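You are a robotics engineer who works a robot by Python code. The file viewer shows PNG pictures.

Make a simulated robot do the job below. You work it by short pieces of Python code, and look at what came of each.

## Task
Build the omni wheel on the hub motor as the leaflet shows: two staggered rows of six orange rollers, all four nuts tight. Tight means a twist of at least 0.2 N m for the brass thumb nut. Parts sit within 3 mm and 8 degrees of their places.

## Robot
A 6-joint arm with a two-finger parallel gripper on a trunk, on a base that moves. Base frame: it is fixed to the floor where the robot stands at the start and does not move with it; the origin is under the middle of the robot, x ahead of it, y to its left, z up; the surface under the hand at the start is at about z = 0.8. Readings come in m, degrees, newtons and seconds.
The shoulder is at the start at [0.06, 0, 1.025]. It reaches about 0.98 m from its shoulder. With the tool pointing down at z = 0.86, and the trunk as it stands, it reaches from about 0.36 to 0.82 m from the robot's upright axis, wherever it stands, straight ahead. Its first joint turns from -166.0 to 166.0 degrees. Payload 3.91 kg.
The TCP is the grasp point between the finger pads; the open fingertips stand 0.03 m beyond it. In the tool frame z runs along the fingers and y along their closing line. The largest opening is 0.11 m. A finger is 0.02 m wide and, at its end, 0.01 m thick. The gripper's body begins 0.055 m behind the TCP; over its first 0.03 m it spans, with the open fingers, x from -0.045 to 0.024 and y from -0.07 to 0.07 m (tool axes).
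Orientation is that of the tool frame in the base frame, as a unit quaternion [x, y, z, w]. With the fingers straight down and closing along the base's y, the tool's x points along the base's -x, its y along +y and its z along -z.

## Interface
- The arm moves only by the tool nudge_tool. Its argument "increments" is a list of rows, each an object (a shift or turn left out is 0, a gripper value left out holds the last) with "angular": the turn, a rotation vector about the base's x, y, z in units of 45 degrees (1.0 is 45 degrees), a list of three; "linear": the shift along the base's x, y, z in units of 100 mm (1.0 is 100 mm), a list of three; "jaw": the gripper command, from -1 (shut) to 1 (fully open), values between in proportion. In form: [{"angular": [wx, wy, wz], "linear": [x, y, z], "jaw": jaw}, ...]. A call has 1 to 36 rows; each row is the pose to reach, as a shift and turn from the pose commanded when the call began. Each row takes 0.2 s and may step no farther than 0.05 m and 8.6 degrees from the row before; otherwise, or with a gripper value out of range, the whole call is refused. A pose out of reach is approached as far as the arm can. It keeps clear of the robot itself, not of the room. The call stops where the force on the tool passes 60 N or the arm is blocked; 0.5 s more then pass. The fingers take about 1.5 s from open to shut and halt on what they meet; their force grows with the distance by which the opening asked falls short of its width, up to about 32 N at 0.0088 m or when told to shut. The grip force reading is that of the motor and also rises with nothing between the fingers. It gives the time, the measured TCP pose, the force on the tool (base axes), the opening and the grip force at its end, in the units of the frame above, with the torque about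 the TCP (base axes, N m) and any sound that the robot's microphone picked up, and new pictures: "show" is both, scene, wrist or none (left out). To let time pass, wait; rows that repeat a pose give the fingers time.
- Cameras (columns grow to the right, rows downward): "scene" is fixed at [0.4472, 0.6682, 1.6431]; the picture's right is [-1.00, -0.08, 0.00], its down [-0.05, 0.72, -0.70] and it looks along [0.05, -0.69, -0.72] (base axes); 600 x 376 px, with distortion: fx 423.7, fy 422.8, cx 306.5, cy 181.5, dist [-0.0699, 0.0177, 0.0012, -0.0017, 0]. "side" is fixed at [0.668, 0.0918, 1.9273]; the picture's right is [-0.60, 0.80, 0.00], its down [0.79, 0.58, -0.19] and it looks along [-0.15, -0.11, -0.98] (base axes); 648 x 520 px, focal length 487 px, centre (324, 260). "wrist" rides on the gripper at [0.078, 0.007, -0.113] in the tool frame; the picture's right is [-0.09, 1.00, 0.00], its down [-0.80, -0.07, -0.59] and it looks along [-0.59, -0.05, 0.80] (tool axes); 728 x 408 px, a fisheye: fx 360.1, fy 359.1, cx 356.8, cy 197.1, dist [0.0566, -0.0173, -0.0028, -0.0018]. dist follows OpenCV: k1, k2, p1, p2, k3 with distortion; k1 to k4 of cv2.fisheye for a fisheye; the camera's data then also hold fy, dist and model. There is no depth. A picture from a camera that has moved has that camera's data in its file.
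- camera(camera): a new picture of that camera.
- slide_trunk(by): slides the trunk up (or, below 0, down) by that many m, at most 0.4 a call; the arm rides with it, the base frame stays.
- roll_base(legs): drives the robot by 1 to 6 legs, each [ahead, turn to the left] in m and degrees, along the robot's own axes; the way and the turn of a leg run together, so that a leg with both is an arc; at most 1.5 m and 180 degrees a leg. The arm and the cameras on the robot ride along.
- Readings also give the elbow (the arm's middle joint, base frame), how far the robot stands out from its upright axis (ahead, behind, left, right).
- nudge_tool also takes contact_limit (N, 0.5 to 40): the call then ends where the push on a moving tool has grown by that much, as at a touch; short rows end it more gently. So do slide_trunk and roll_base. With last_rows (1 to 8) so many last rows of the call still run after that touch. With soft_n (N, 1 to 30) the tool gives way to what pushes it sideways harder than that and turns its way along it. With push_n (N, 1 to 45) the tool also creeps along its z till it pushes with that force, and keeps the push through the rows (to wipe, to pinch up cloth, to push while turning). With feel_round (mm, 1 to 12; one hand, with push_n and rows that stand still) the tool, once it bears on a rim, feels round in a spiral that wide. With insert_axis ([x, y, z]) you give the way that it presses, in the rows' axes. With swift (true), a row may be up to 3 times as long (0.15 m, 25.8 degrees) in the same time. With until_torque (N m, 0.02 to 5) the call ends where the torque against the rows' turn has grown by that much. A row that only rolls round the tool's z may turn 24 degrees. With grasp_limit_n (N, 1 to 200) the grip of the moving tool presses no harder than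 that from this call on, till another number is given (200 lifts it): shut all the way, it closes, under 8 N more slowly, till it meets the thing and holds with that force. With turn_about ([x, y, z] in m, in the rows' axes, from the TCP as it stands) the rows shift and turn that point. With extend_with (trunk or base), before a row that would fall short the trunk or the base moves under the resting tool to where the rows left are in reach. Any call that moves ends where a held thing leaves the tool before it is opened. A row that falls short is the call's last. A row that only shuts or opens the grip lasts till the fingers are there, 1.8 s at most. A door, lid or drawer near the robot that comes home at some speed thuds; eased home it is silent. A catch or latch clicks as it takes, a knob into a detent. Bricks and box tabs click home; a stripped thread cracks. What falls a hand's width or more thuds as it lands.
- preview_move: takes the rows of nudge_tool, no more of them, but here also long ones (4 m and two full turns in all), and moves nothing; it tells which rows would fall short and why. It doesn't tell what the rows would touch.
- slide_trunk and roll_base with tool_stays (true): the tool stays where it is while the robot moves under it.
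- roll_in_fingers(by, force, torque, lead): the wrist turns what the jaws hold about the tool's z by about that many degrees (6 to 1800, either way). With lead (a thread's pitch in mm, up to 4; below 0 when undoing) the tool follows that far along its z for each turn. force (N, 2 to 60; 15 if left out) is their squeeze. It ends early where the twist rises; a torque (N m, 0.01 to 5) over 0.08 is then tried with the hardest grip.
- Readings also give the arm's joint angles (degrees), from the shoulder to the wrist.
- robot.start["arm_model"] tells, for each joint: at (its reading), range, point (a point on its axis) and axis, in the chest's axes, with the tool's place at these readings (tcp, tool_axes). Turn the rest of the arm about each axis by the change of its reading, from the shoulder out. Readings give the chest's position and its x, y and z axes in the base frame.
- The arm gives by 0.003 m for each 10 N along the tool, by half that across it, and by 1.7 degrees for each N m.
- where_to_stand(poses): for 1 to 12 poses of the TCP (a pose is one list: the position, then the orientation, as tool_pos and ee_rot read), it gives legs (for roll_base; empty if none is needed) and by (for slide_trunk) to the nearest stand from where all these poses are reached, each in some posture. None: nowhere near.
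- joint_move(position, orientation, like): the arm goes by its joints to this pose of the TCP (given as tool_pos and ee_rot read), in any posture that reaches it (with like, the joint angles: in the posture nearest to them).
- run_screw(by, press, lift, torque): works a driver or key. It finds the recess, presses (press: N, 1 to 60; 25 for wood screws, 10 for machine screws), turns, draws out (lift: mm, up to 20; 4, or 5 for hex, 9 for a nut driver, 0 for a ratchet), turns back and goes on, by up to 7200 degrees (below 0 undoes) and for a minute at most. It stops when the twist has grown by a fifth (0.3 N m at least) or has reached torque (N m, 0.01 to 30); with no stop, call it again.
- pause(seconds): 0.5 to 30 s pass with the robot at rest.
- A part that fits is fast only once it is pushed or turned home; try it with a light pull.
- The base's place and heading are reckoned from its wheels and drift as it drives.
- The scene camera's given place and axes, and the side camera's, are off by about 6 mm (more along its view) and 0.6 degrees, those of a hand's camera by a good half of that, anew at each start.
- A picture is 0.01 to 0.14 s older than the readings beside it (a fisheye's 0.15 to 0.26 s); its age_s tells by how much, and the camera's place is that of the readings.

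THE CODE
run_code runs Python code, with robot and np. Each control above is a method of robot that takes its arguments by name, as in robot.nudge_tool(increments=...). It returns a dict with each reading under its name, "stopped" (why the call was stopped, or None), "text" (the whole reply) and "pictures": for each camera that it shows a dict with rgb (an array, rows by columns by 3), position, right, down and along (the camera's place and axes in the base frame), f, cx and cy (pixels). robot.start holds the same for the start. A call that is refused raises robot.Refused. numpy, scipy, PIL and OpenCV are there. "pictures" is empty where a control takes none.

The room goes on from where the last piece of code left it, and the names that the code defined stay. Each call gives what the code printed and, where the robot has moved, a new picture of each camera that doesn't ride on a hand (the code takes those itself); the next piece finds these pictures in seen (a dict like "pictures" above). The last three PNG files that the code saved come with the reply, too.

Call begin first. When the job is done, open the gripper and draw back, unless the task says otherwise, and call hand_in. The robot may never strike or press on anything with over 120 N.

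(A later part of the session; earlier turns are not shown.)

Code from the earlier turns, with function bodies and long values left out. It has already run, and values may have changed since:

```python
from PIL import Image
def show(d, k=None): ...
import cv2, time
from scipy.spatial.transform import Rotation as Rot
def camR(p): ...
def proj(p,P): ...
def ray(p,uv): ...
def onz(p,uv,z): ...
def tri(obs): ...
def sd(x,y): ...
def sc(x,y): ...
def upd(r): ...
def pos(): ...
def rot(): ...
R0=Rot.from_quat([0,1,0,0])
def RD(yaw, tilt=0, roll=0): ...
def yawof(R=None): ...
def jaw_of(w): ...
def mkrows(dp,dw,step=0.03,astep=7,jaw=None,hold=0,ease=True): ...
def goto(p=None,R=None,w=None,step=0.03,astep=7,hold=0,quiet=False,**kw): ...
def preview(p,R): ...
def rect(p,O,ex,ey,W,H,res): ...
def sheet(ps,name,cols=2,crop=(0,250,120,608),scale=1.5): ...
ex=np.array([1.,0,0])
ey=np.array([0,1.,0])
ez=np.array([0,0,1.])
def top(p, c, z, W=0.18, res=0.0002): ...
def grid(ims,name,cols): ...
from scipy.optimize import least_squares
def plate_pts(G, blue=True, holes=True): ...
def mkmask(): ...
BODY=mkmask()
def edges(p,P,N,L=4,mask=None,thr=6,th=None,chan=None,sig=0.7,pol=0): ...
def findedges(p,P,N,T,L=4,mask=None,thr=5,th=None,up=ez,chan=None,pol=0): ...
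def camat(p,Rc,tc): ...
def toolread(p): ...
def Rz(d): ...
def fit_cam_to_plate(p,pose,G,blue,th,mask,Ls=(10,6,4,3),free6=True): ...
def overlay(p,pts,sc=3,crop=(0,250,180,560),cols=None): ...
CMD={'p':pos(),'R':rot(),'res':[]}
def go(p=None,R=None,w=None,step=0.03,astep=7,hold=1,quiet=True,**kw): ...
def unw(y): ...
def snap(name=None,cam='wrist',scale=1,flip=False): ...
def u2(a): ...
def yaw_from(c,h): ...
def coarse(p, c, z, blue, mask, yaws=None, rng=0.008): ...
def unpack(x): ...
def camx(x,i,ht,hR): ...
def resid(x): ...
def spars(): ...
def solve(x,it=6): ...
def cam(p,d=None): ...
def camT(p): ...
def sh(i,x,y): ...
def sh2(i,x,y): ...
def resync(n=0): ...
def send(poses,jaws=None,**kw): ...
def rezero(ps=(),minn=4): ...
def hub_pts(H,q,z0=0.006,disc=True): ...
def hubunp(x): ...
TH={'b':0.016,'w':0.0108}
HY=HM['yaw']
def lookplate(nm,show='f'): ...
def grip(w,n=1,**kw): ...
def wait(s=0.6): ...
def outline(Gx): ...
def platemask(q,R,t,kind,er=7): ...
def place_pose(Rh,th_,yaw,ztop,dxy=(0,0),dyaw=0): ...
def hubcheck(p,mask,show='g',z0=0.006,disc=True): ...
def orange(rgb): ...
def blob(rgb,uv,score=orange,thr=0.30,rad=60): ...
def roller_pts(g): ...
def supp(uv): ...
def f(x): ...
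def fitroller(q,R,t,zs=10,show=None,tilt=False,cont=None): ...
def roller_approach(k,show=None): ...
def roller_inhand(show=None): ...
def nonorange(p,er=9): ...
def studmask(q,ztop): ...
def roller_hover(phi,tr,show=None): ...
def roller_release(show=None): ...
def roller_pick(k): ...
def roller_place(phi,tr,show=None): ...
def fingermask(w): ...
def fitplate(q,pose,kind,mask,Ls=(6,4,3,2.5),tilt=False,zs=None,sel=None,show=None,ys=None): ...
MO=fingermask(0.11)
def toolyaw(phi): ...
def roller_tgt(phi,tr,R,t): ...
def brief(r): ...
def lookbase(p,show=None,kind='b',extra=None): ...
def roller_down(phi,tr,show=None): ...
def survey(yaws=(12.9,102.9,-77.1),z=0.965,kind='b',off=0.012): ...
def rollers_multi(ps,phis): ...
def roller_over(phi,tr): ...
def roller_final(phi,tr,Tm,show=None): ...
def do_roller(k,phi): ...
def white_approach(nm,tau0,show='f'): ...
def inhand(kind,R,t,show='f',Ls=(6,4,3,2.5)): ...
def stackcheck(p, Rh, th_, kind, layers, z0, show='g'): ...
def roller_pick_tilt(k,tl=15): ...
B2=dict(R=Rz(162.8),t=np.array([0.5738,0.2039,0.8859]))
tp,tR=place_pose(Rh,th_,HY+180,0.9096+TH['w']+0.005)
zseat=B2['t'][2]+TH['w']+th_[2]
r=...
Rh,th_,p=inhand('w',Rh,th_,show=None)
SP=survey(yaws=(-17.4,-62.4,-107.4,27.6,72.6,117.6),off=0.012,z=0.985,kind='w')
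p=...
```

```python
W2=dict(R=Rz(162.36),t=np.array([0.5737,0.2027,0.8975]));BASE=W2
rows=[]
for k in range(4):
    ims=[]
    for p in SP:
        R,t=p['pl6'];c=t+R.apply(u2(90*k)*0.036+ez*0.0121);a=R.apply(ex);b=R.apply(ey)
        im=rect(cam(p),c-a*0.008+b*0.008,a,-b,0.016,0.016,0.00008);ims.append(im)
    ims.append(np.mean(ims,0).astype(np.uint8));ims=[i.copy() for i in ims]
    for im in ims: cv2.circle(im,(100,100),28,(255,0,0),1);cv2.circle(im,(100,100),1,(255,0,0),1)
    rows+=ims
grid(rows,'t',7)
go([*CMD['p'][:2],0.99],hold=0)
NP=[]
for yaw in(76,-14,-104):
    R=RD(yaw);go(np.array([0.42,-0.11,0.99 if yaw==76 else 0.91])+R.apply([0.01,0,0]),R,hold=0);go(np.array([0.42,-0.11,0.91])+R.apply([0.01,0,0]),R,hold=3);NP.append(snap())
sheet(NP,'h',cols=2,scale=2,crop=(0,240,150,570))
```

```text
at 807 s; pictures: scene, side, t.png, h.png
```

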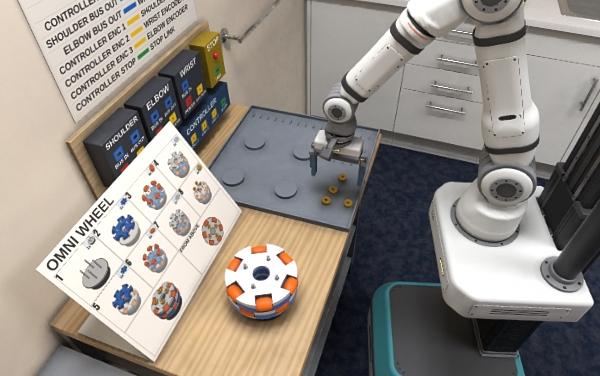

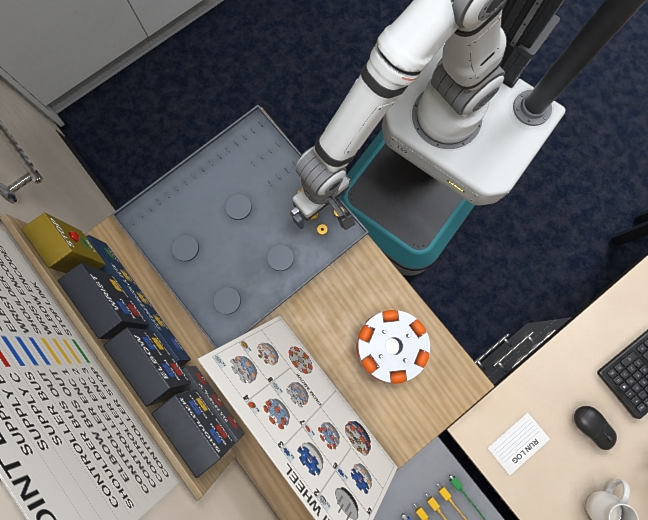

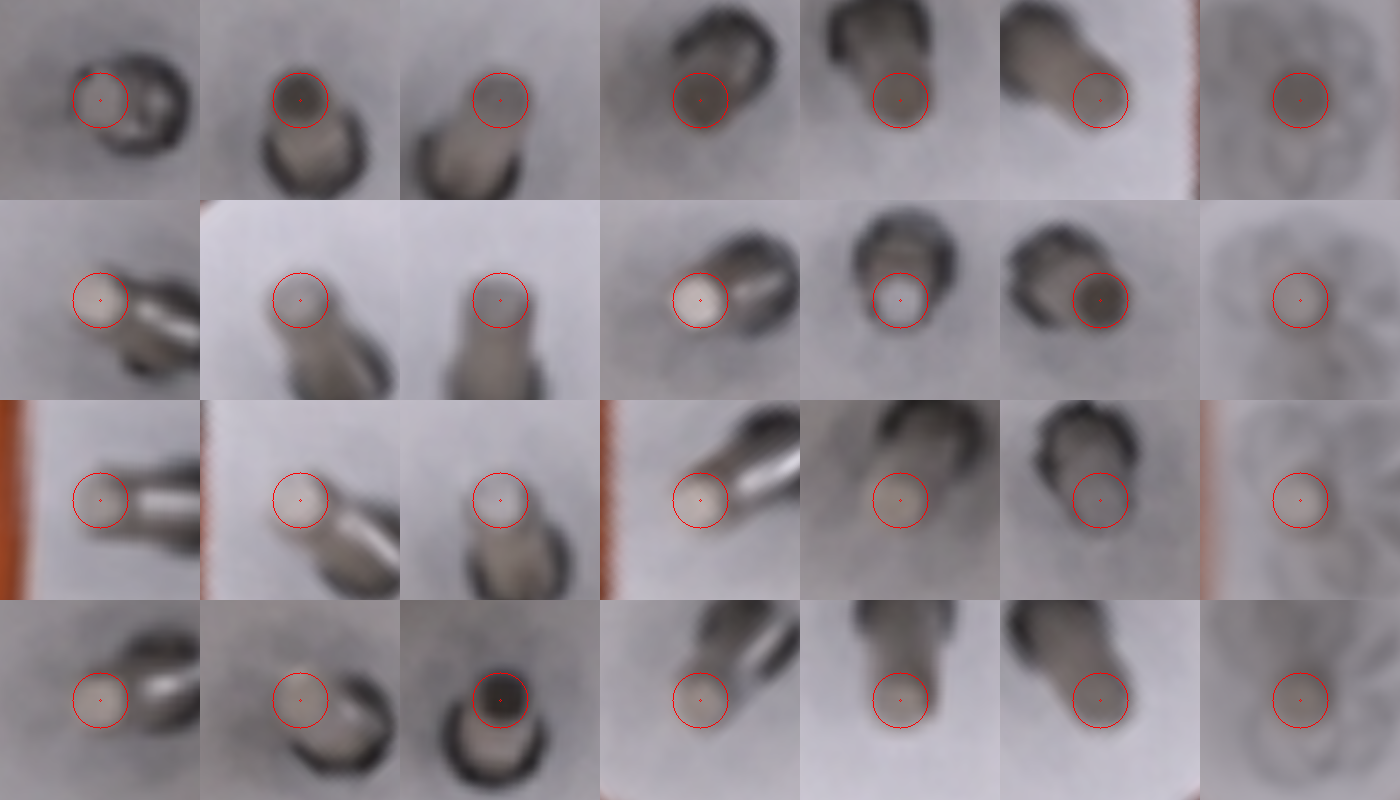

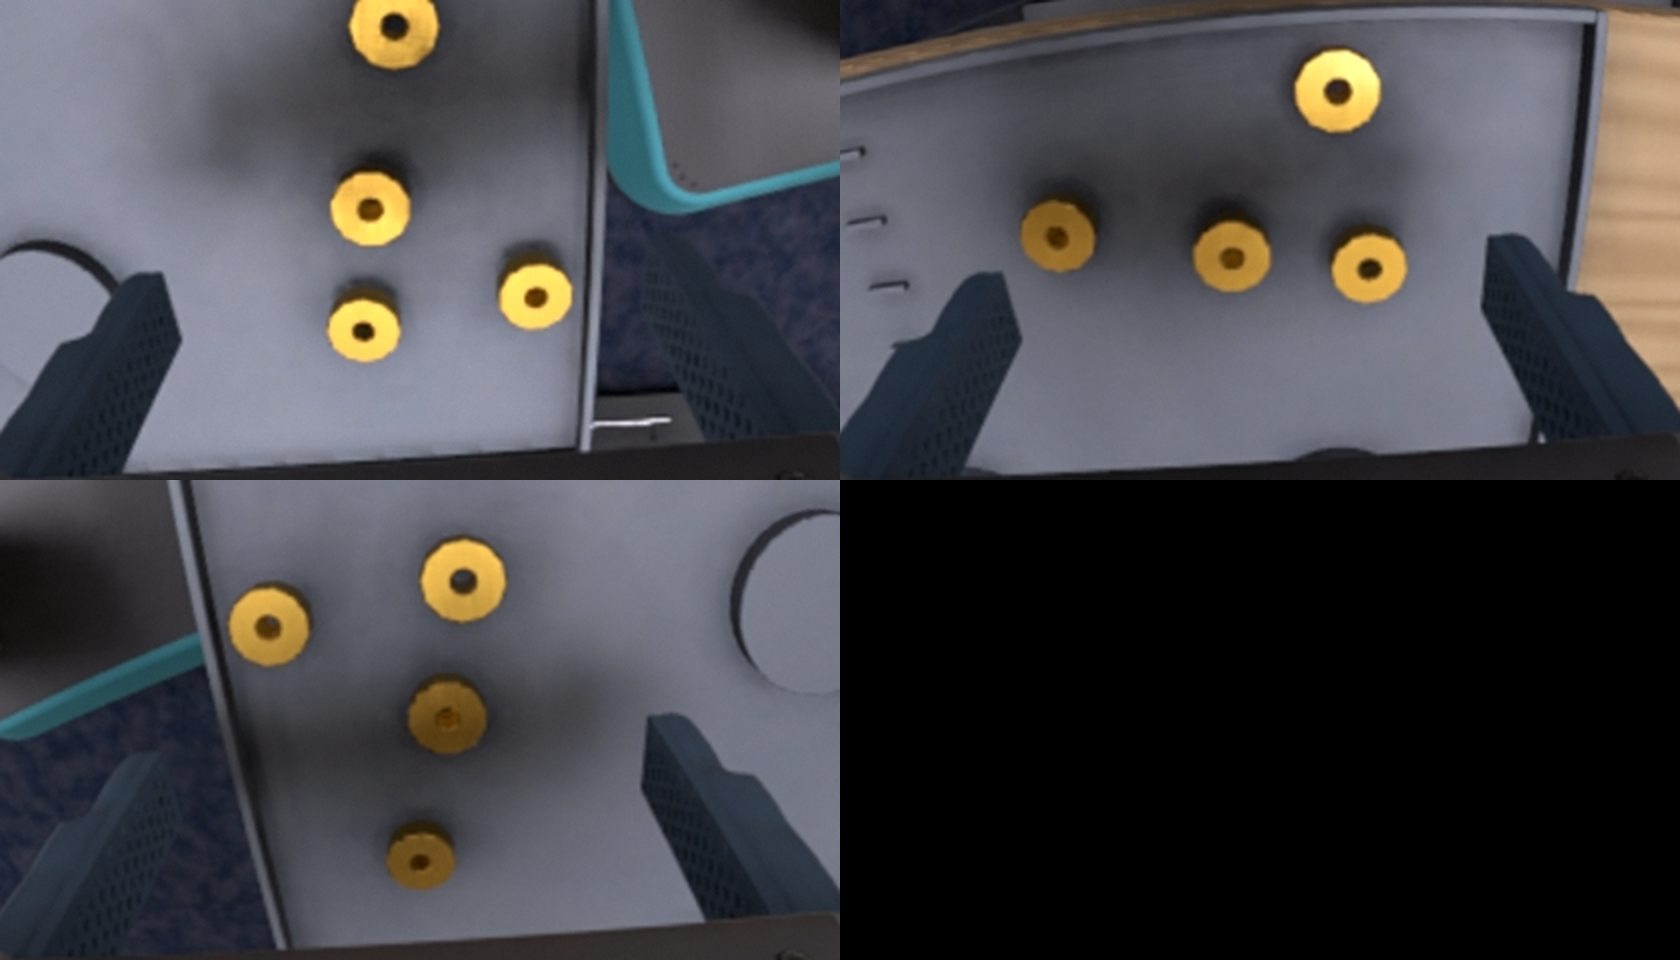

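```python
NUTS=[np.array([0.4046,-0.1688,0.82]),np.array([0.4302,-0.1184,0.82]),onz(cam(NP[1]),[((1369-840)/2+150,269/2)],0.82)[0],np.array([0.3891,-0.0724,0.82])]
NG_=dict(R=0.0124,h=0.0037,th=0.012)
A24=np.array([u2(a) for a in range(0,360,12)]);A12=np.array([u2(a) for a in range(0,360,20)])
def nut_pts(g): return np.r_[A24*g['R'],A12*g['h']],np.r_[A24,-A12],np.r_[np.zeros(len(A24)),np.ones(len(A12))]
xn=np.zeros(11+18)
def nu(x): return dict(R=NG_['R']+x[0]*1e-3,h=NG_['h']+x[1]*1e-3),[NUTS[j]+np.r_[x[3+2*j:5+2*j],x[2]]*1e-3 for j in range(4)]
for L in(4,3,2):
    g,cs=nu(xn);P,N,K=nut_pts(g);ob={}
    for i,p in enumerate(NP):
        q=cam(p,xn[11+6*i:17+6*i])
        for j in range(4): ob[i,j]=findedges(q,P+cs[j],N,np.cross(ez,N),L,MO,thr=10,chan=p['rgb'][...,0].astype(np.float32),pol=-1)
    def f(x):
        g,cs=nu(x);P=nut_pts(g)[0];o=[x[11:]/np.tile([.4,.4,.4,.12,.12,.12],3)]
        for (i,j),(m,n,ok) in ob.items(): o.append(((proj(cam(NP[i],x[11+6*i:17+6*i]),P[ok]+cs[j])-m[ok])*n[ok]).sum(1)/0.6)
        return np.concatenate(o)
    o=least_squares(f,xn,loss='soft_l1');xn=o.x
g,cs=nu(xn);print(g,cs,np.abs(o.fun).mean());NG_.update(g);NUTS=cs
```

```text
{'R': np.float64(0.011990760822078589), 'h': np.float64(0.0038012201960881294)} [array([ 0.4042, -0.1685,  0.8212]), array([ 0.4295, -0.1187,  0.8212]), array([ 0.4469, -0.0783,  0.8212]), array([ 0.3886, -0.0728,  0.8212])] 0.3654775687139783
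at 807 s; pictures: none, as the robot has not moved
```

```python
def fitnut(q,t,mask,up=ez,zs=5,show=None,Rb=None,Ls=(6,4,3,2)):
    P,N,K=nut_pts(NG_);Rb=Rot.identity() if Rb is None else Rb;P=Rb.apply(P);N=Rb.apply(N);T=np.cross(Rb.apply(ez),N);t0=t.copy()
    ch=q['rgb'].astype(np.float32);ch=ch[...,0]-0.5*ch[...,2]
    for L in Ls:
        m,n,ok=findedges(q,P+t,N,T,L,mask,thr=3,chan=ch,pol=-1)
        if L>4: ok&=K==0
        def f(x):
            e=((proj(q,P[ok]+t+x*1e-3)-m[ok])*n[ok]).sum(1);fs=max(0.5,L/6)
            return np.r_[np.sign(e)*fs*np.sqrt(np.log1p((e/fs)**2)),((t[2]-t0[2])*1e3+x[2])*zs]
        o=least_squares(f,np.zeros(3));t=t+o.x*1e-3
    if show:
        u=proj(q,t)[0].astype(int);Image.fromarray(overlay(q,[proj(q,P+t),m[ok]],sc=6,crop=(max(u[1]-60,0),u[1]+60,u[0]-90,u[0]+90))).save(show+'.png')
    return t,int(ok.sum()),round(float(np.median(abs(o.fun[:-1]))),2)
def nut_pick(j,yw,show=None):
    t=NUTS[j].copy();Rt=RD(yw)
    if abs(CMD['p'][1]-t[1])>0.1:
        go([*CMD['p'][:2],0.98],hold=0);go([t[0],t[1],0.98],Rt,w=0.038,hold=0)
    else: go([t[0],t[1],0.91],Rt,w=0.038,hold=0)
    go([t[0],t[1],0.87],hold=3)
    p=snap();t2,n,e=fitnut(cam(p),t,fingermask(p['op']));print('nut',t2,((t2-t)*1e3).round(2),n,e);assert n>25 and e<0.5 and np.linalg.norm(t2-t)<0.004
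    r=go([t2[0],t2[1],0.8435],step=0.004,hold=3,contact_limit=3.5,quiet=False);assert not r['stopped']
    for it in range(2):
        p=snap();t3,n,e=fitnut(cam(p),t2,fingermask(p['op']),show=show);d=t3-CMD['p'];print('nut',(d*1e3).round(2),n,e)
        if np.linalg.norm(d[:2])<0.0004 or it==1: break
        go(CMD['p']+d*[1,1,0],hold=3)
    tn=CMD['R'].inv().apply(d)
    r=grip(0.0,n=4,grasp_limit_n=15);assert 0.021<r['opening']<0.0255
    r=go(CMD['p']+[0,0,0.015],step=0.004,hold=2)
    p=snap();tn,n,e=fitnut(camT(p),tn,BODY,Rb=R0,show=show);print('in hand',(tn*1e3).round(2),n,e)
    tf,n,e=fitnut(camT(p),tn,BODY,Rb=R0,zs=0.01,Ls=(2,2));print('in hand, free z',(tf*1e3).round(2),n,e)
    return tn,p
tn,p=nut_pick(0,76,'f')
```

```text
nut [ 0.4041 -0.1692  0.8212] [-0.13 -0.69  0.02] 48 0.22
t 816.5 pos [0.403, -0.1688, 0.8444] yaw 76.10 F [-0.4, 0.6, -0.1] M [-0.02, -0.02, -0.01] op 0.0379 g 0.1 stop: None
nut [  0.16   0.73 -22.28] 48 0.26
nut [  0.05  -0.09 -22.26] 48 0.35
t 819.4 pos [0.4043, -0.1688, 0.8439] yaw 76.10 F [-0.6, -0.3, -0.5] M [0.03, -0.04, 0.01] op 0.0239 g 15.6 stop: None
in hand [ 0.07  0.02 22.23] 48 0.44
in hand, free z [ 1.51  0.23 19.49] 48 0.34
at 821 s; pictures: scene, side, f.png
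```

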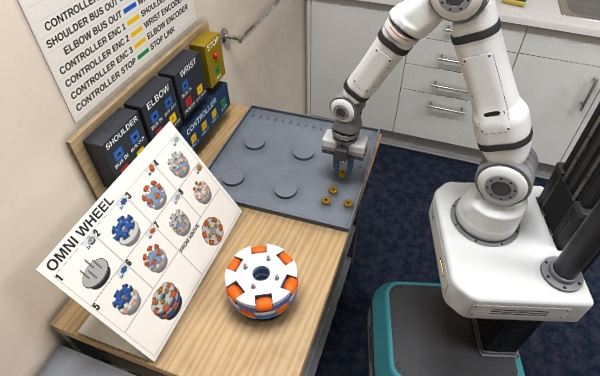

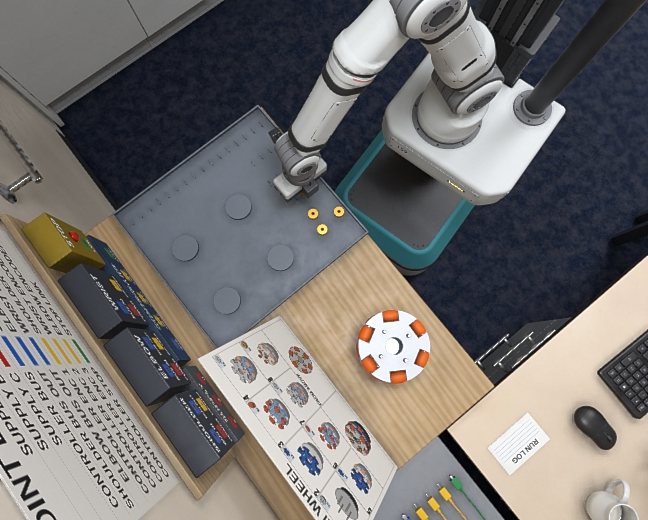

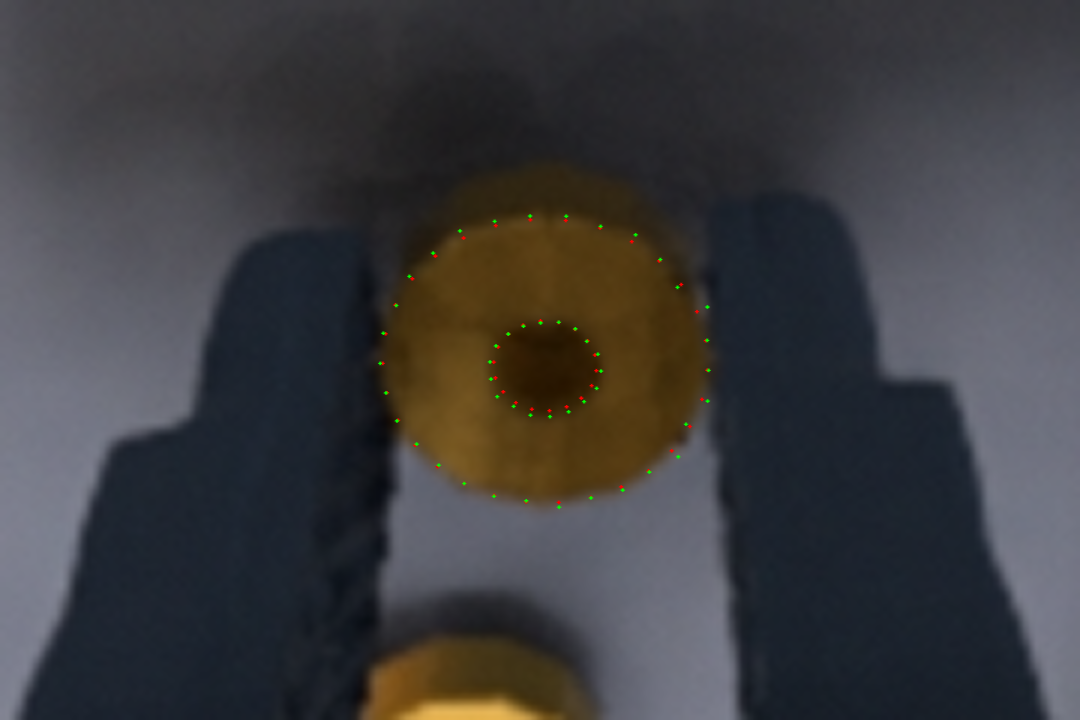

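```python
def yellow(rgb):
    f=rgb.astype(np.float32);return (np.minimum(f[...,0],f[...,1]*1.3)-f[...,2])/(f[...,0]+25)
def nonyellow(p,er=7): return 1-cv2.dilate((yellow(p['rgb'])>0.42).astype(np.uint8),np.ones((er,er),np.uint8))
def looktop(p,show=None):
    q=cam(p);mk=fingermask(p['op'])
    m=np.ones_like(mk)
    for k in range(4):
        s=W2['t']+W2['R'].apply(u2(90*k)*0.036);pts=np.r_[A24*0.0135+s,A24*0.0135+s+ez*0.014]
        cv2.fillConvexPoly(m,cv2.convexHull(proj(q,pts).round().astype(np.int32)),0)
    pts=np.r_[A24*0.0135+[0,0,0.021],A24*0.0135+[0,0,0.036]];cv2.fillConvexPoly(m,cv2.convexHull(proj(camT(p),pts).round().astype(np.int32)),0)
    R,t,n,e=fitplate(q,(W2['R'],W2['t'].copy()),'w',mk&m,Ls=(5,4,3,2.5),zs=0.3,ys=1.0,show=show,sel=lambda P,K:K<3)
    dy=(R*W2['R'].inv()).as_euler('zyx',degrees=True)[0]
    print('top',((t-W2['t'])*1e3).round(2),round(dy,2),n,e,end=' | ')
    assert n>25 and e<0.6 and abs(dy)<2.5 and np.linalg.norm(t-W2['t'])<0.005
    return R,t
def studtip(k,R,t): return t+R.apply(u2(90*k)*0.036+ez*0.0121)
def nut_hover(k,tn,yw,show=None):
    Rt=RD(yw);tg=lambda R,t,h:studtip(k,R,t)+ez*(0.012+h)-Rt.apply(tn)
    T=tg(W2['R'],W2['t'],0.015)
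    go([*CMD['p'][:2],0.98],hold=0);go([T[0],T[1],0.98],Rt,hold=1);go(T,hold=3)
    p=snap();T=tg(*looktop(p),0.006);print()
    go(T,step=0.004,hold=3)
    p=snap();T2=tg(*looktop(p),0.003);print('resid',((T2-CMD['p'])*1e3).round(2))
    go([*((T+T2)/2)[:2],T2[2]],step=0.002,hold=3,contact_limit=3.5)
    p=snap();T3=tg(*looktop(p,show),0.0);print('resid',((T3-CMD['p'])*1e3).round(2))
    t2,n,e=fitnut(camT(p),tn,BODY,Rb=R0);print('in hand',(t2*1e3).round(2),n,e)
    return T3
T3=nut_hover(0,tn,162.4,'g')
```

```text
top [-0.64  0.43  0.54] 0.03 92 0.11 | 
top [-0.41  0.72  0.42] 0.02 92 0.12 | resid [ 0.24  0.29 -3.11]
top [-0.3   0.61  0.49] 0.01 93 0.13 | resid [ 0.22  0.05 -2.93]
in hand [-0.25  0.01 22.23] 31 0.43
at 829 s; pictures: scene, side, g.png
```

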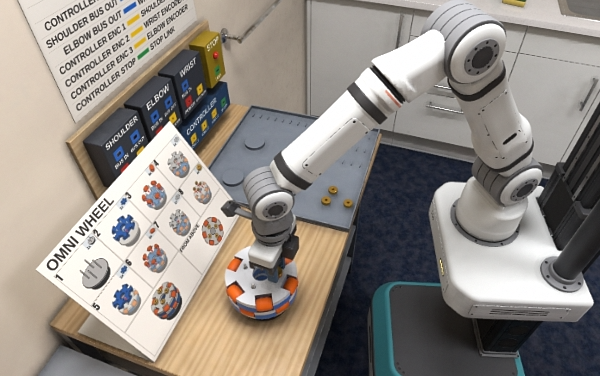

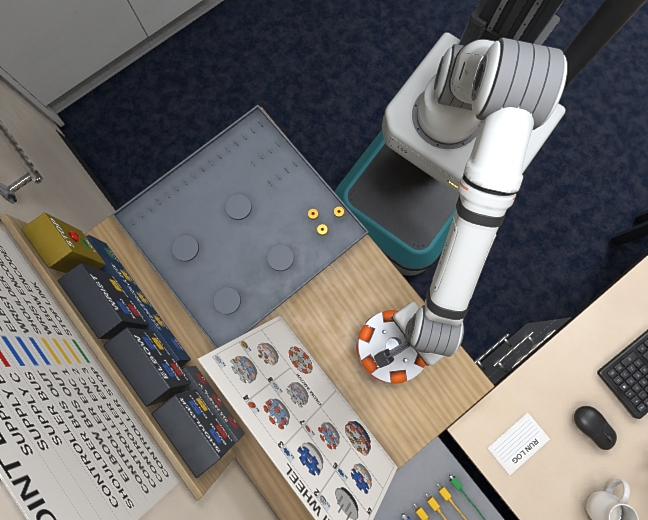

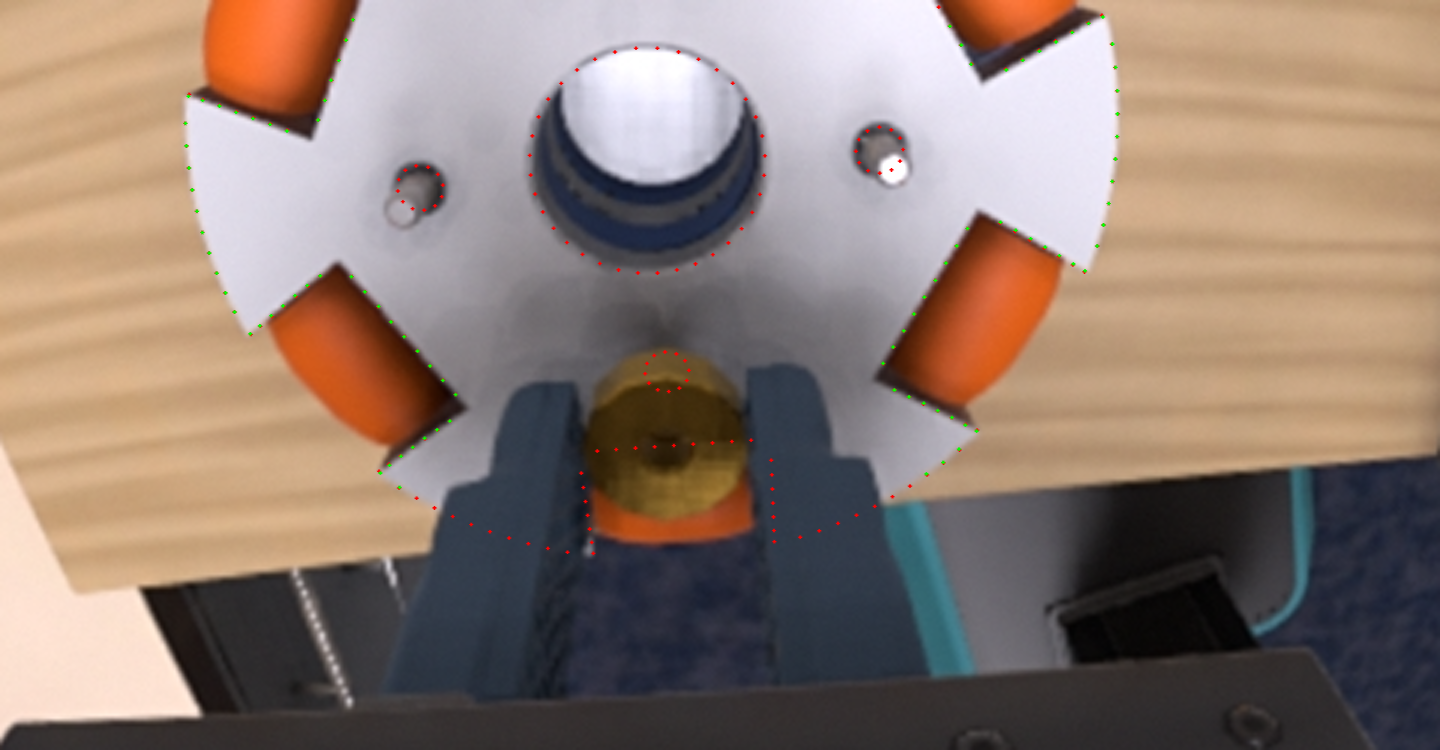

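```python
def nut_state(k,show=None,zs=0.05):
    # nut top height over the plate and its offset from the stud axis, tool offset from the stud axis
    p=snap();R,t=looktop(p);s=studtip(k,R,t);q=cam(p)
    print('tool-stud',((CMD['p']-s)*1e3).round(2))
    if show:
        u=proj(q,s)[0].astype(int);Image.fromarray(overlay(q,[],sc=6,crop=(max(u[1]-70,0),u[1]+60,u[0]-100,u[0]+100))).save(show+'.png')
    return p,s,R,t
r=go([T3[0],T3[1],T3[2]-0.008],step=0.0008,hold=1,contact_limit=4,quiet=False)
print(wait(),(CMD['p']-T3)*1e3)
p,s,R,t=nut_state(0,'f')
t2,n,e=fitnut(camT(p),tn,BODY,Rb=R0);print('in hand',(t2*1e3).round(2),n,e)
```

```text
t 832.1 pos [0.5386, 0.2131, 0.9384] yaw 162.39 F [-0.5, -1.0, 0.6] M [0.01, 0.02, -0.01] op 0.0239 g 15.4 stop: stopped in row 13: touch
[-0.32  0.05  0.25] [-0.0429 -0.0094 -5.9069]
top [-0.1   0.56  0.63] 0.01 91 0.13 | tool-stud [-0.3   0.08 28.18]
in hand [ 0.19  0.1  22.23] 47 0.41
at 833 s; pictures: scene, side, f.png
```

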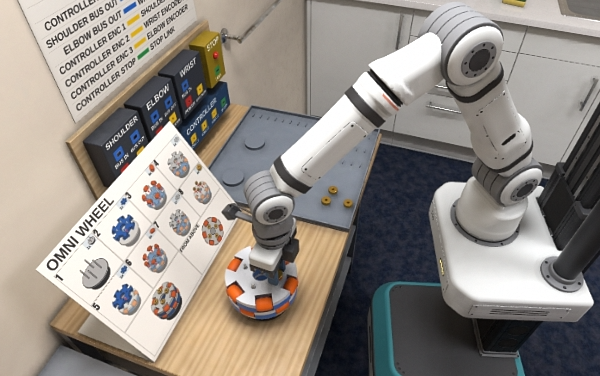

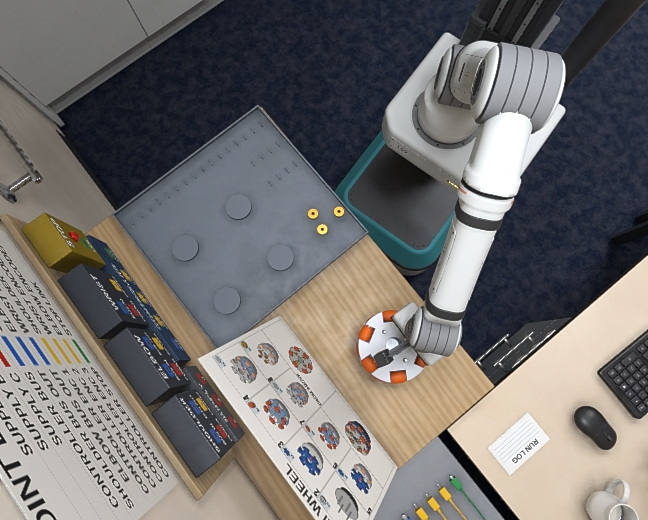

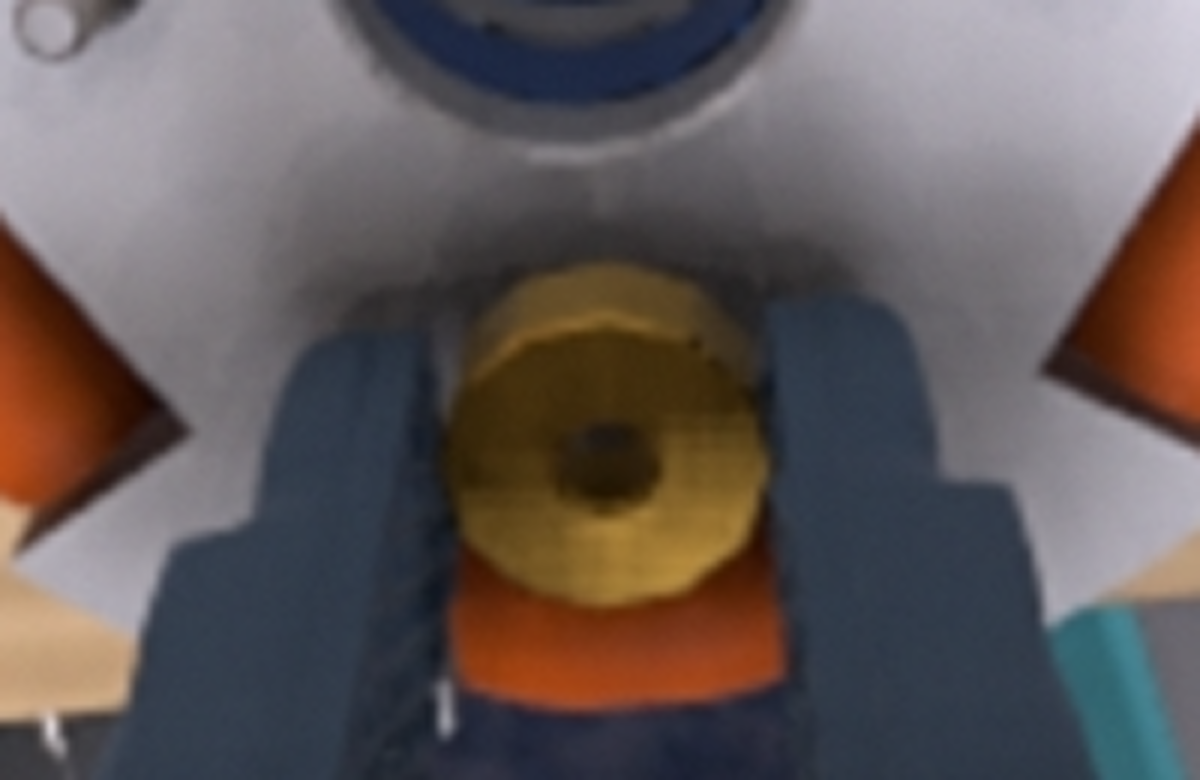

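```python
def turn(deg,stepdeg=8,dz=0,**kw):
    n=int(np.ceil(abs(deg)/stepdeg));p0=CMD['p'].copy();Ra=CMD['R']
    r=send([(p0+ez*dz*i/n,Rz(deg*i/n)*Ra) for i in range(1,n+1)],**kw)
    if 'push_n' in kw and not r['stopped']:
        CMD['p']=np.r_[p0[:2],pos()[2]];CMD['R']=Rz(deg)*Ra
    brief(r);return r
for i in range(3):
    r=turn(-96,push_n=3,until_torque=0.15)
    if i==0: print(r['text'])
    print(wait());p,s,R,t=nut_state(0,'f')
    if r['stopped']: break
```

```text
t 835.5 pos [0.5391, 0.2133, 0.9381] yaw 66.33 F [0.2, -0.1, 3.5] M [-0.04, 0.02, 0.02] op 0.0239 g 15.9 stop: None
time: 835.5
tool_pos: [0.5391, 0.2133, 0.9381]
ee_rot: [-0.547, 0.837, 0.001, 0.001]
ft_force: [0.2, -0.1, 3.5]
moment: [-0.04, 0.02, 0.02]
opening: 0.0239
grasp_force: 15.9
joint angles: [-24.0, 28.2, 0.0, 103.2, 0.1, 48.4, -42.4]
elbow: [0.2606, 0.0904, 1.3612]
joints allow a turn about the tool's z of: [210.0, -130.0]
trunk travel left (down, up): [-0.45, 0.16]
robot x, y, heading: [0.0002, 0.0004, -0.0]
stands out: [0.6, 0.26, 0.267, 0.263]
chest position: [-0.0004, 0.0, 1.0262]
chest axes: [[1.0, 0.0, 0.0001], [0.0, 1.0, 0.0], [-0.0001, 0.0, 1.0]]
[-0.07 -0.14  3.22]
top [-0.29  0.49  0.23] 0.09 93 0.11 | tool-stud [-0.1   0.2  28.27]
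t 838.9 pos [0.5399, 0.2134, 0.9366] yaw -29.66 F [2.6, -1.7, 3.2] M [-0.11, -0.01, 0.02] op 0.0239 g 15.7 stop: None
[ 2.95 -2.46  3.01]
top [-0.39  0.72 -0.75] 0.16 80 0.15 | tool-stud [ 0.01  0.01 27.75]
t 842.5 pos [0.5397, 0.2135, 0.9361] yaw -125.84 F [-0.2, -0.8, 2.9] M [-0.01, 0.02, 0.06] op 0.0239 g 16.0 stop: None
[ 0.12 -0.42  3.41]
top [-0.3   0.88 -0.67] 0.3 93 0.12 | tool-stud [-0.06 -0.07 27.17]
at 843 s; pictures: scene, side, f.png
```

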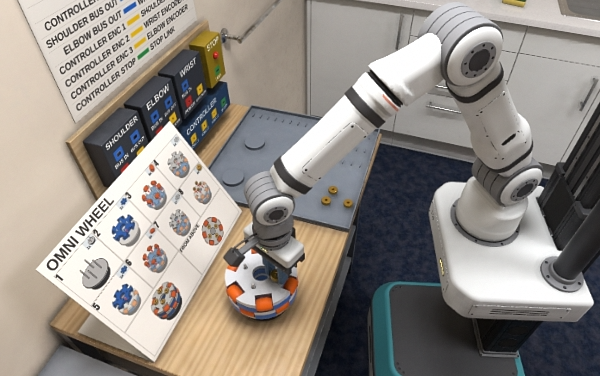

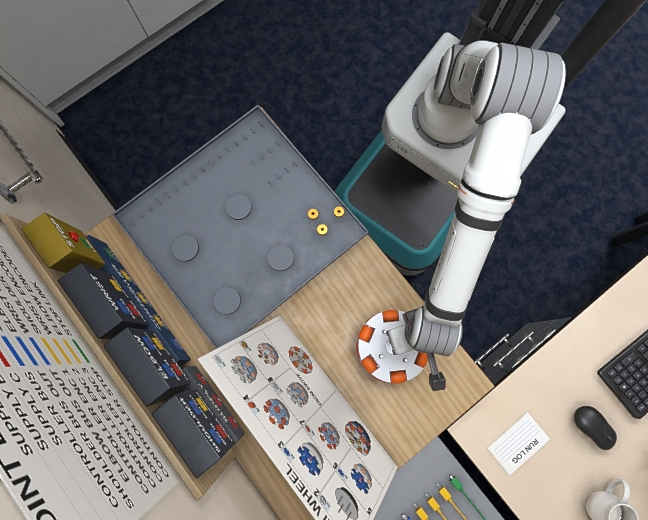

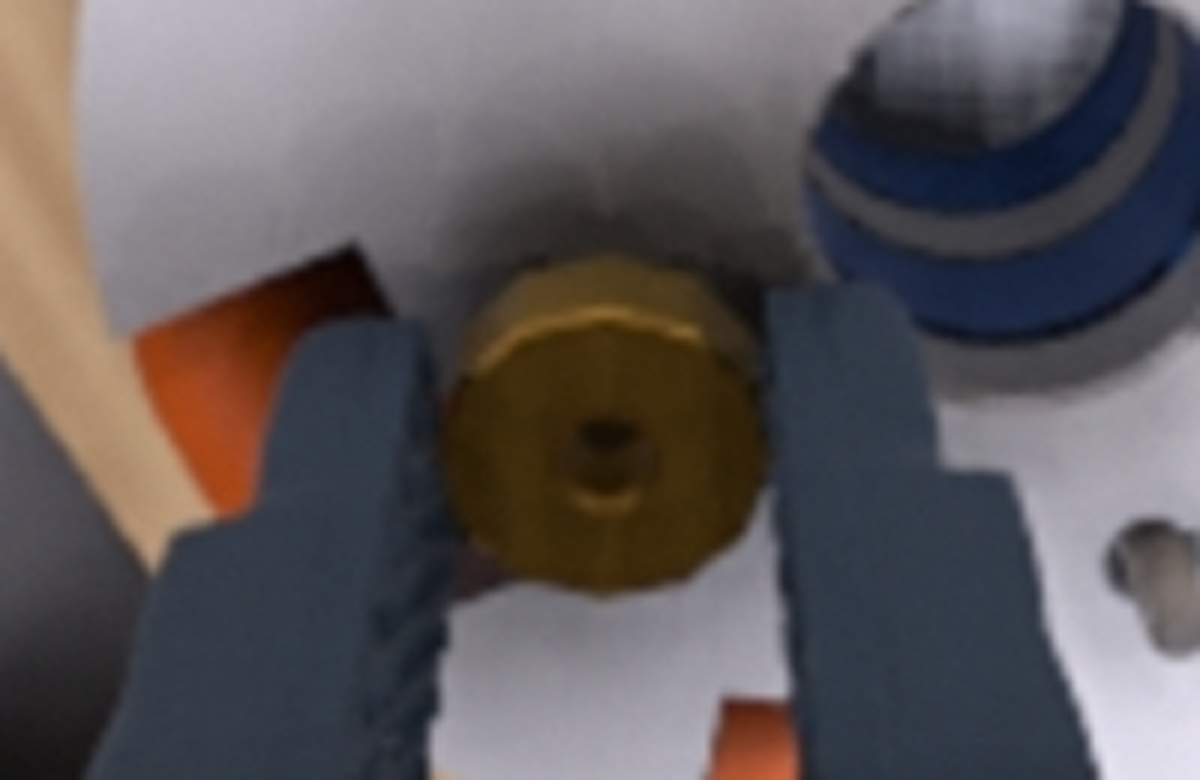

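```python
for i in range(2):
    go(CMD['p']+ez*0.001,hold=2);print(wait(),pos())
go(CMD['p']-ez*0.001,hold=2);print(wait(),pos())
p,s,R,t=nut_state(0)
```

```text
[ 0.02 -0.1   0.95] [0.5397 0.2135 0.9361]
[-0.55 -0.33 -2.11] [0.5398 0.2135 0.9361]
[-0.86 -0.45 -2.66] [0.5398 0.2135 0.9361]
top [-0.32  0.72  0.32] 0.06 94 0.14 | tool-stud [-0.08 -0.05 27.18]
at 847 s; pictures: scene, side
```

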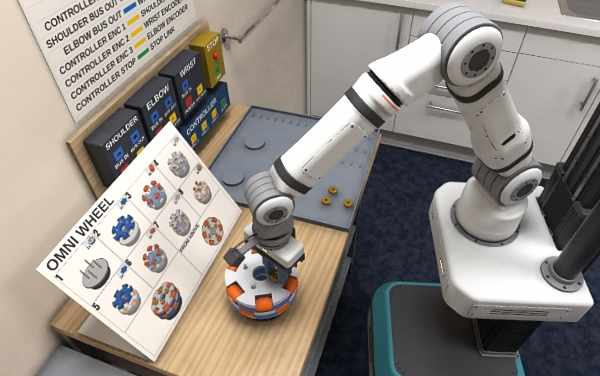

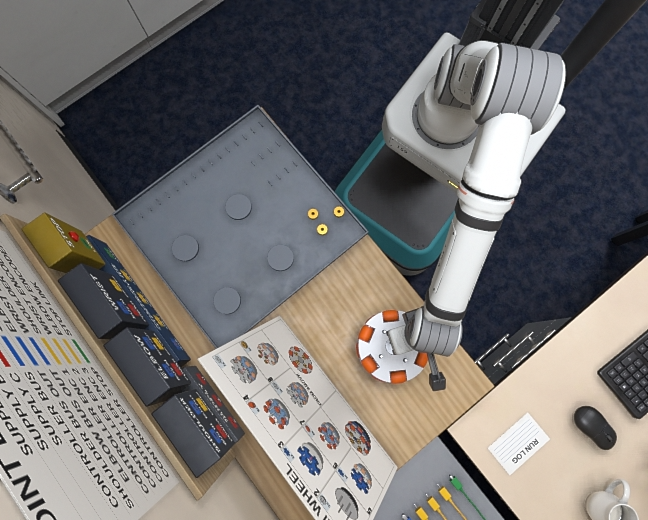

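```python
grip(0.034,n=3)
go(R=RD(40),astep=8,hold=2)
p,s,R,t=nut_state(0)
go([s[0],s[1],s[2]+0.0262],hold=3)
p,s,R,t=nut_state(0,'f')
def nut_meas(p,s,z0):
    q=cam(p);c,n,e=fitnut(q,s+ez*z0,fingermask(p['op']),zs=0.01,Ls=(4,3,2));
    # height from the ray through the nut's top centre, taken on the stud's axis
    d=c-q['position'];k=((s-q['position'])[:2]@d[:2])/(d[:2]@d[:2]);z=q['position'][2]+k*d[2]
    print('nut top above stud tip %.2f (free fit %.2f)'%((z-s[2])*1e3,(c[2]-s[2])*1e3),n,e);return z-s[2]
nut_meas(p,s,0.005)
r=upd(robot.roll_in_fingers(by=720,force=15,torque=0.3,lead=1.0));print(r['text'])
```

```text
t 847.9 pos [0.5384, 0.2139, 0.9371] yaw -125.59 F [0.2, -0.4, -0.9] M [-0.03, 0.01, 0.01] op 0.0337 g 0.1 stop: None
top [0.29 0.19 0.46] 0.08 110 0.14 | tool-stud [-0.68  0.49 27.04]
top [0.65 0.62 0.11] 0.05 107 0.14 | tool-stud [-0.36 -0.44 26.55]
nut top above stud tip 5.30 (free fit 5.64) 48 0.28
time: 900.8
tool_pos: [0.5393, 0.2142, 0.9343]
ee_rot: [-0.343, 0.939, 0.002, 0.0]
ft_force: [-0.1, -0.1, -0.6]
mean force: [-0.09, 0.08, -0.57]
moment: [0.01, 0.03, -0.03]
opening: 0.0373
grasp_force: 0.1
joint angles: [-24.0, 28.6, 0.0, 103.5, 0.2, 47.8, -16.3]
elbow: [0.2659, 0.0918, 1.358]
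trunk travel left (down, up): [-0.45, 0.16]
robot x, y, heading: [0.0002, 0.0004, -0.0]
stands out: [0.597, 0.26, 0.272, 0.263]
chest position: [-0.0002, 0.0001, 1.0261]
chest axes: [[1.0, 0.0001, -0.0002], [-0.0001, 1.0, -0.0001], [0.0002, 0.0001, 1.0]]
fingers rolled: 720.0
strokes: 6
at 901 s; pictures: scene, side, f.png
```

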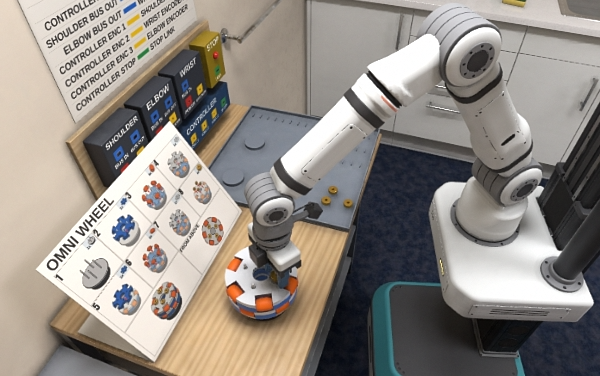

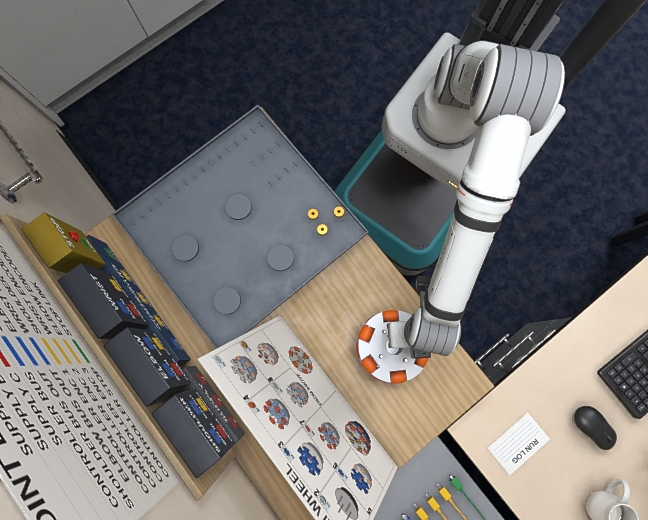

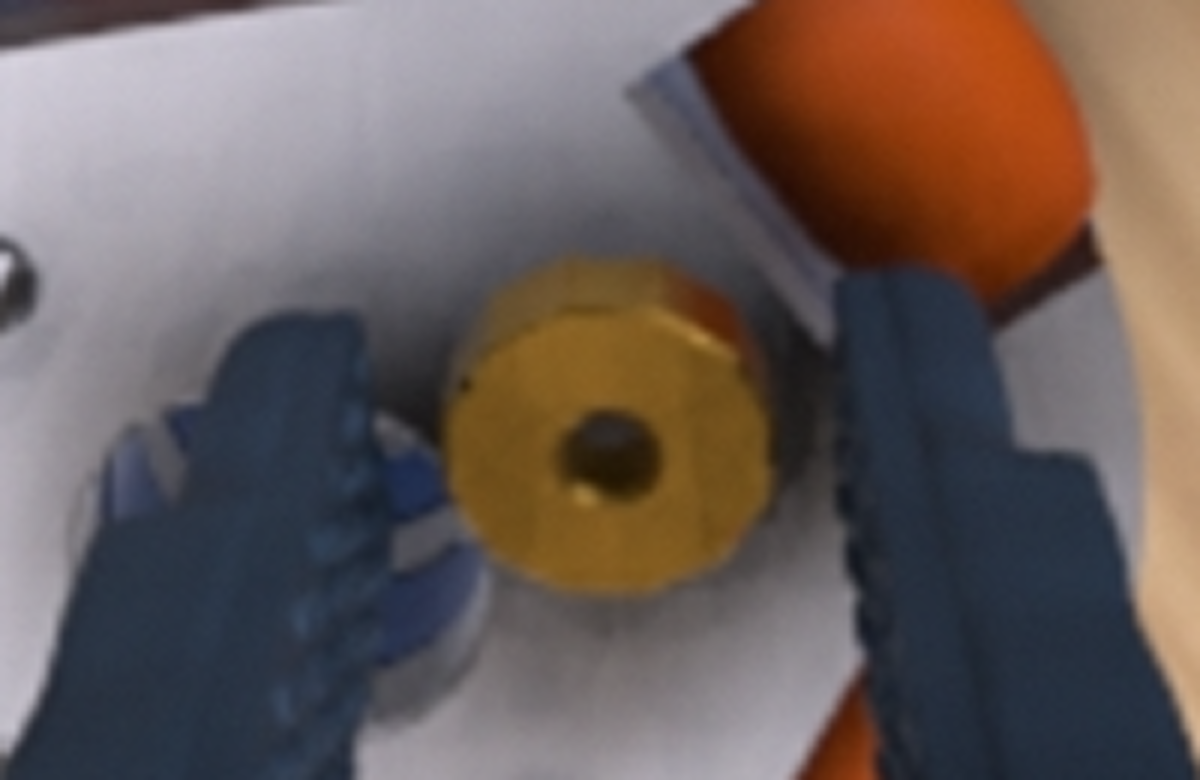

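```python
CMD['p']=CMD['p']-ez*0.002;CMD['res']=[]
print(pos()-CMD['p'],yawof(),yawof(CMD['R']))
p,s,R,t=nut_state(0,'f')
nut_meas(p,s,0.003)
```

```text
[-0.0004  0.0004  0.    ] 40.1328470687718 40.0
top [0.43 0.1  1.15] -0.12 106 0.13 | tool-stud [-0.18 -0.03 23.51]
nut top above stud tip 3.38 (free fit 4.62) 47 0.3
at 901 s; pictures: f.png
```

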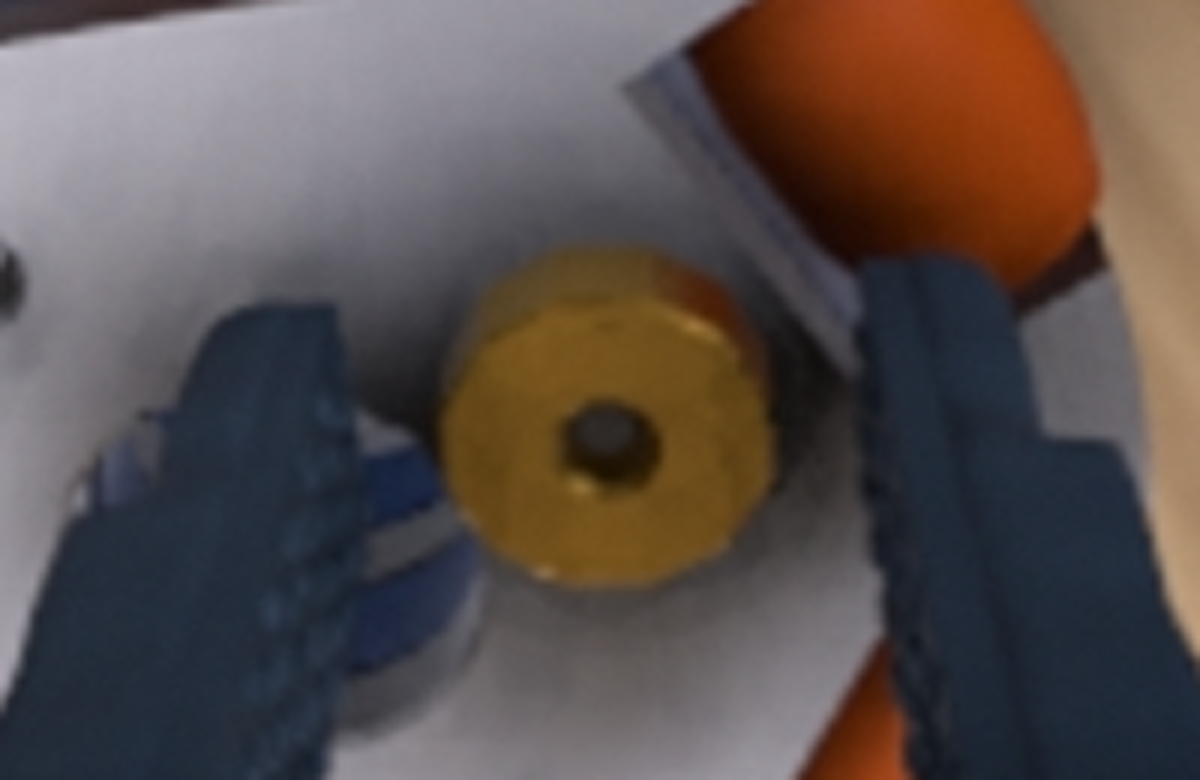

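```python
go(CMD['p']+ez*0.001,hold=2)
def roll(by,torque=0.3,force=15):
    r=upd(robot.roll_in_fingers(by=by,force=force,torque=torque,lead=1.0))
    L=r['text'].split('\n');i=[k for k,l in enumerate(L) if l.startswith('chest axes')][0];print(L[i+1:]);brief(r)
    CMD['p']=np.r_[CMD['p'][:2],pos()[2]];CMD['res']=[]
    if abs((yawof()-yawof(CMD['R'])+180)%360-180)>0.6: CMD['R']=RD(yawof())
    return r
r=roll(1600)
p,s,R,t=nut_state(0,'f')
nut_meas(p,s,0.0005)
```

```text
['fingers rolled: 583.0', 'strokes: 8', 'stopped: the twist at the wrist rose to the torque asked for']
t 959.3 pos [0.5393, 0.2144, 0.9316] yaw -28.02 F [-0.6, 0.0, 0.0] M [0.01, 0.02, 0.01] op 0.0373 g 0.1 stop: the twist at the wrist rose to the torque asked for
top [ 0.34 -0.44 -0.11] 0.28 77 0.19 | tool-stud [-0.01  0.76 22.11]
nut top above stud tip 2.18 (free fit 3.30) 48 0.3
at 959 s; pictures: scene, side, f.png
```

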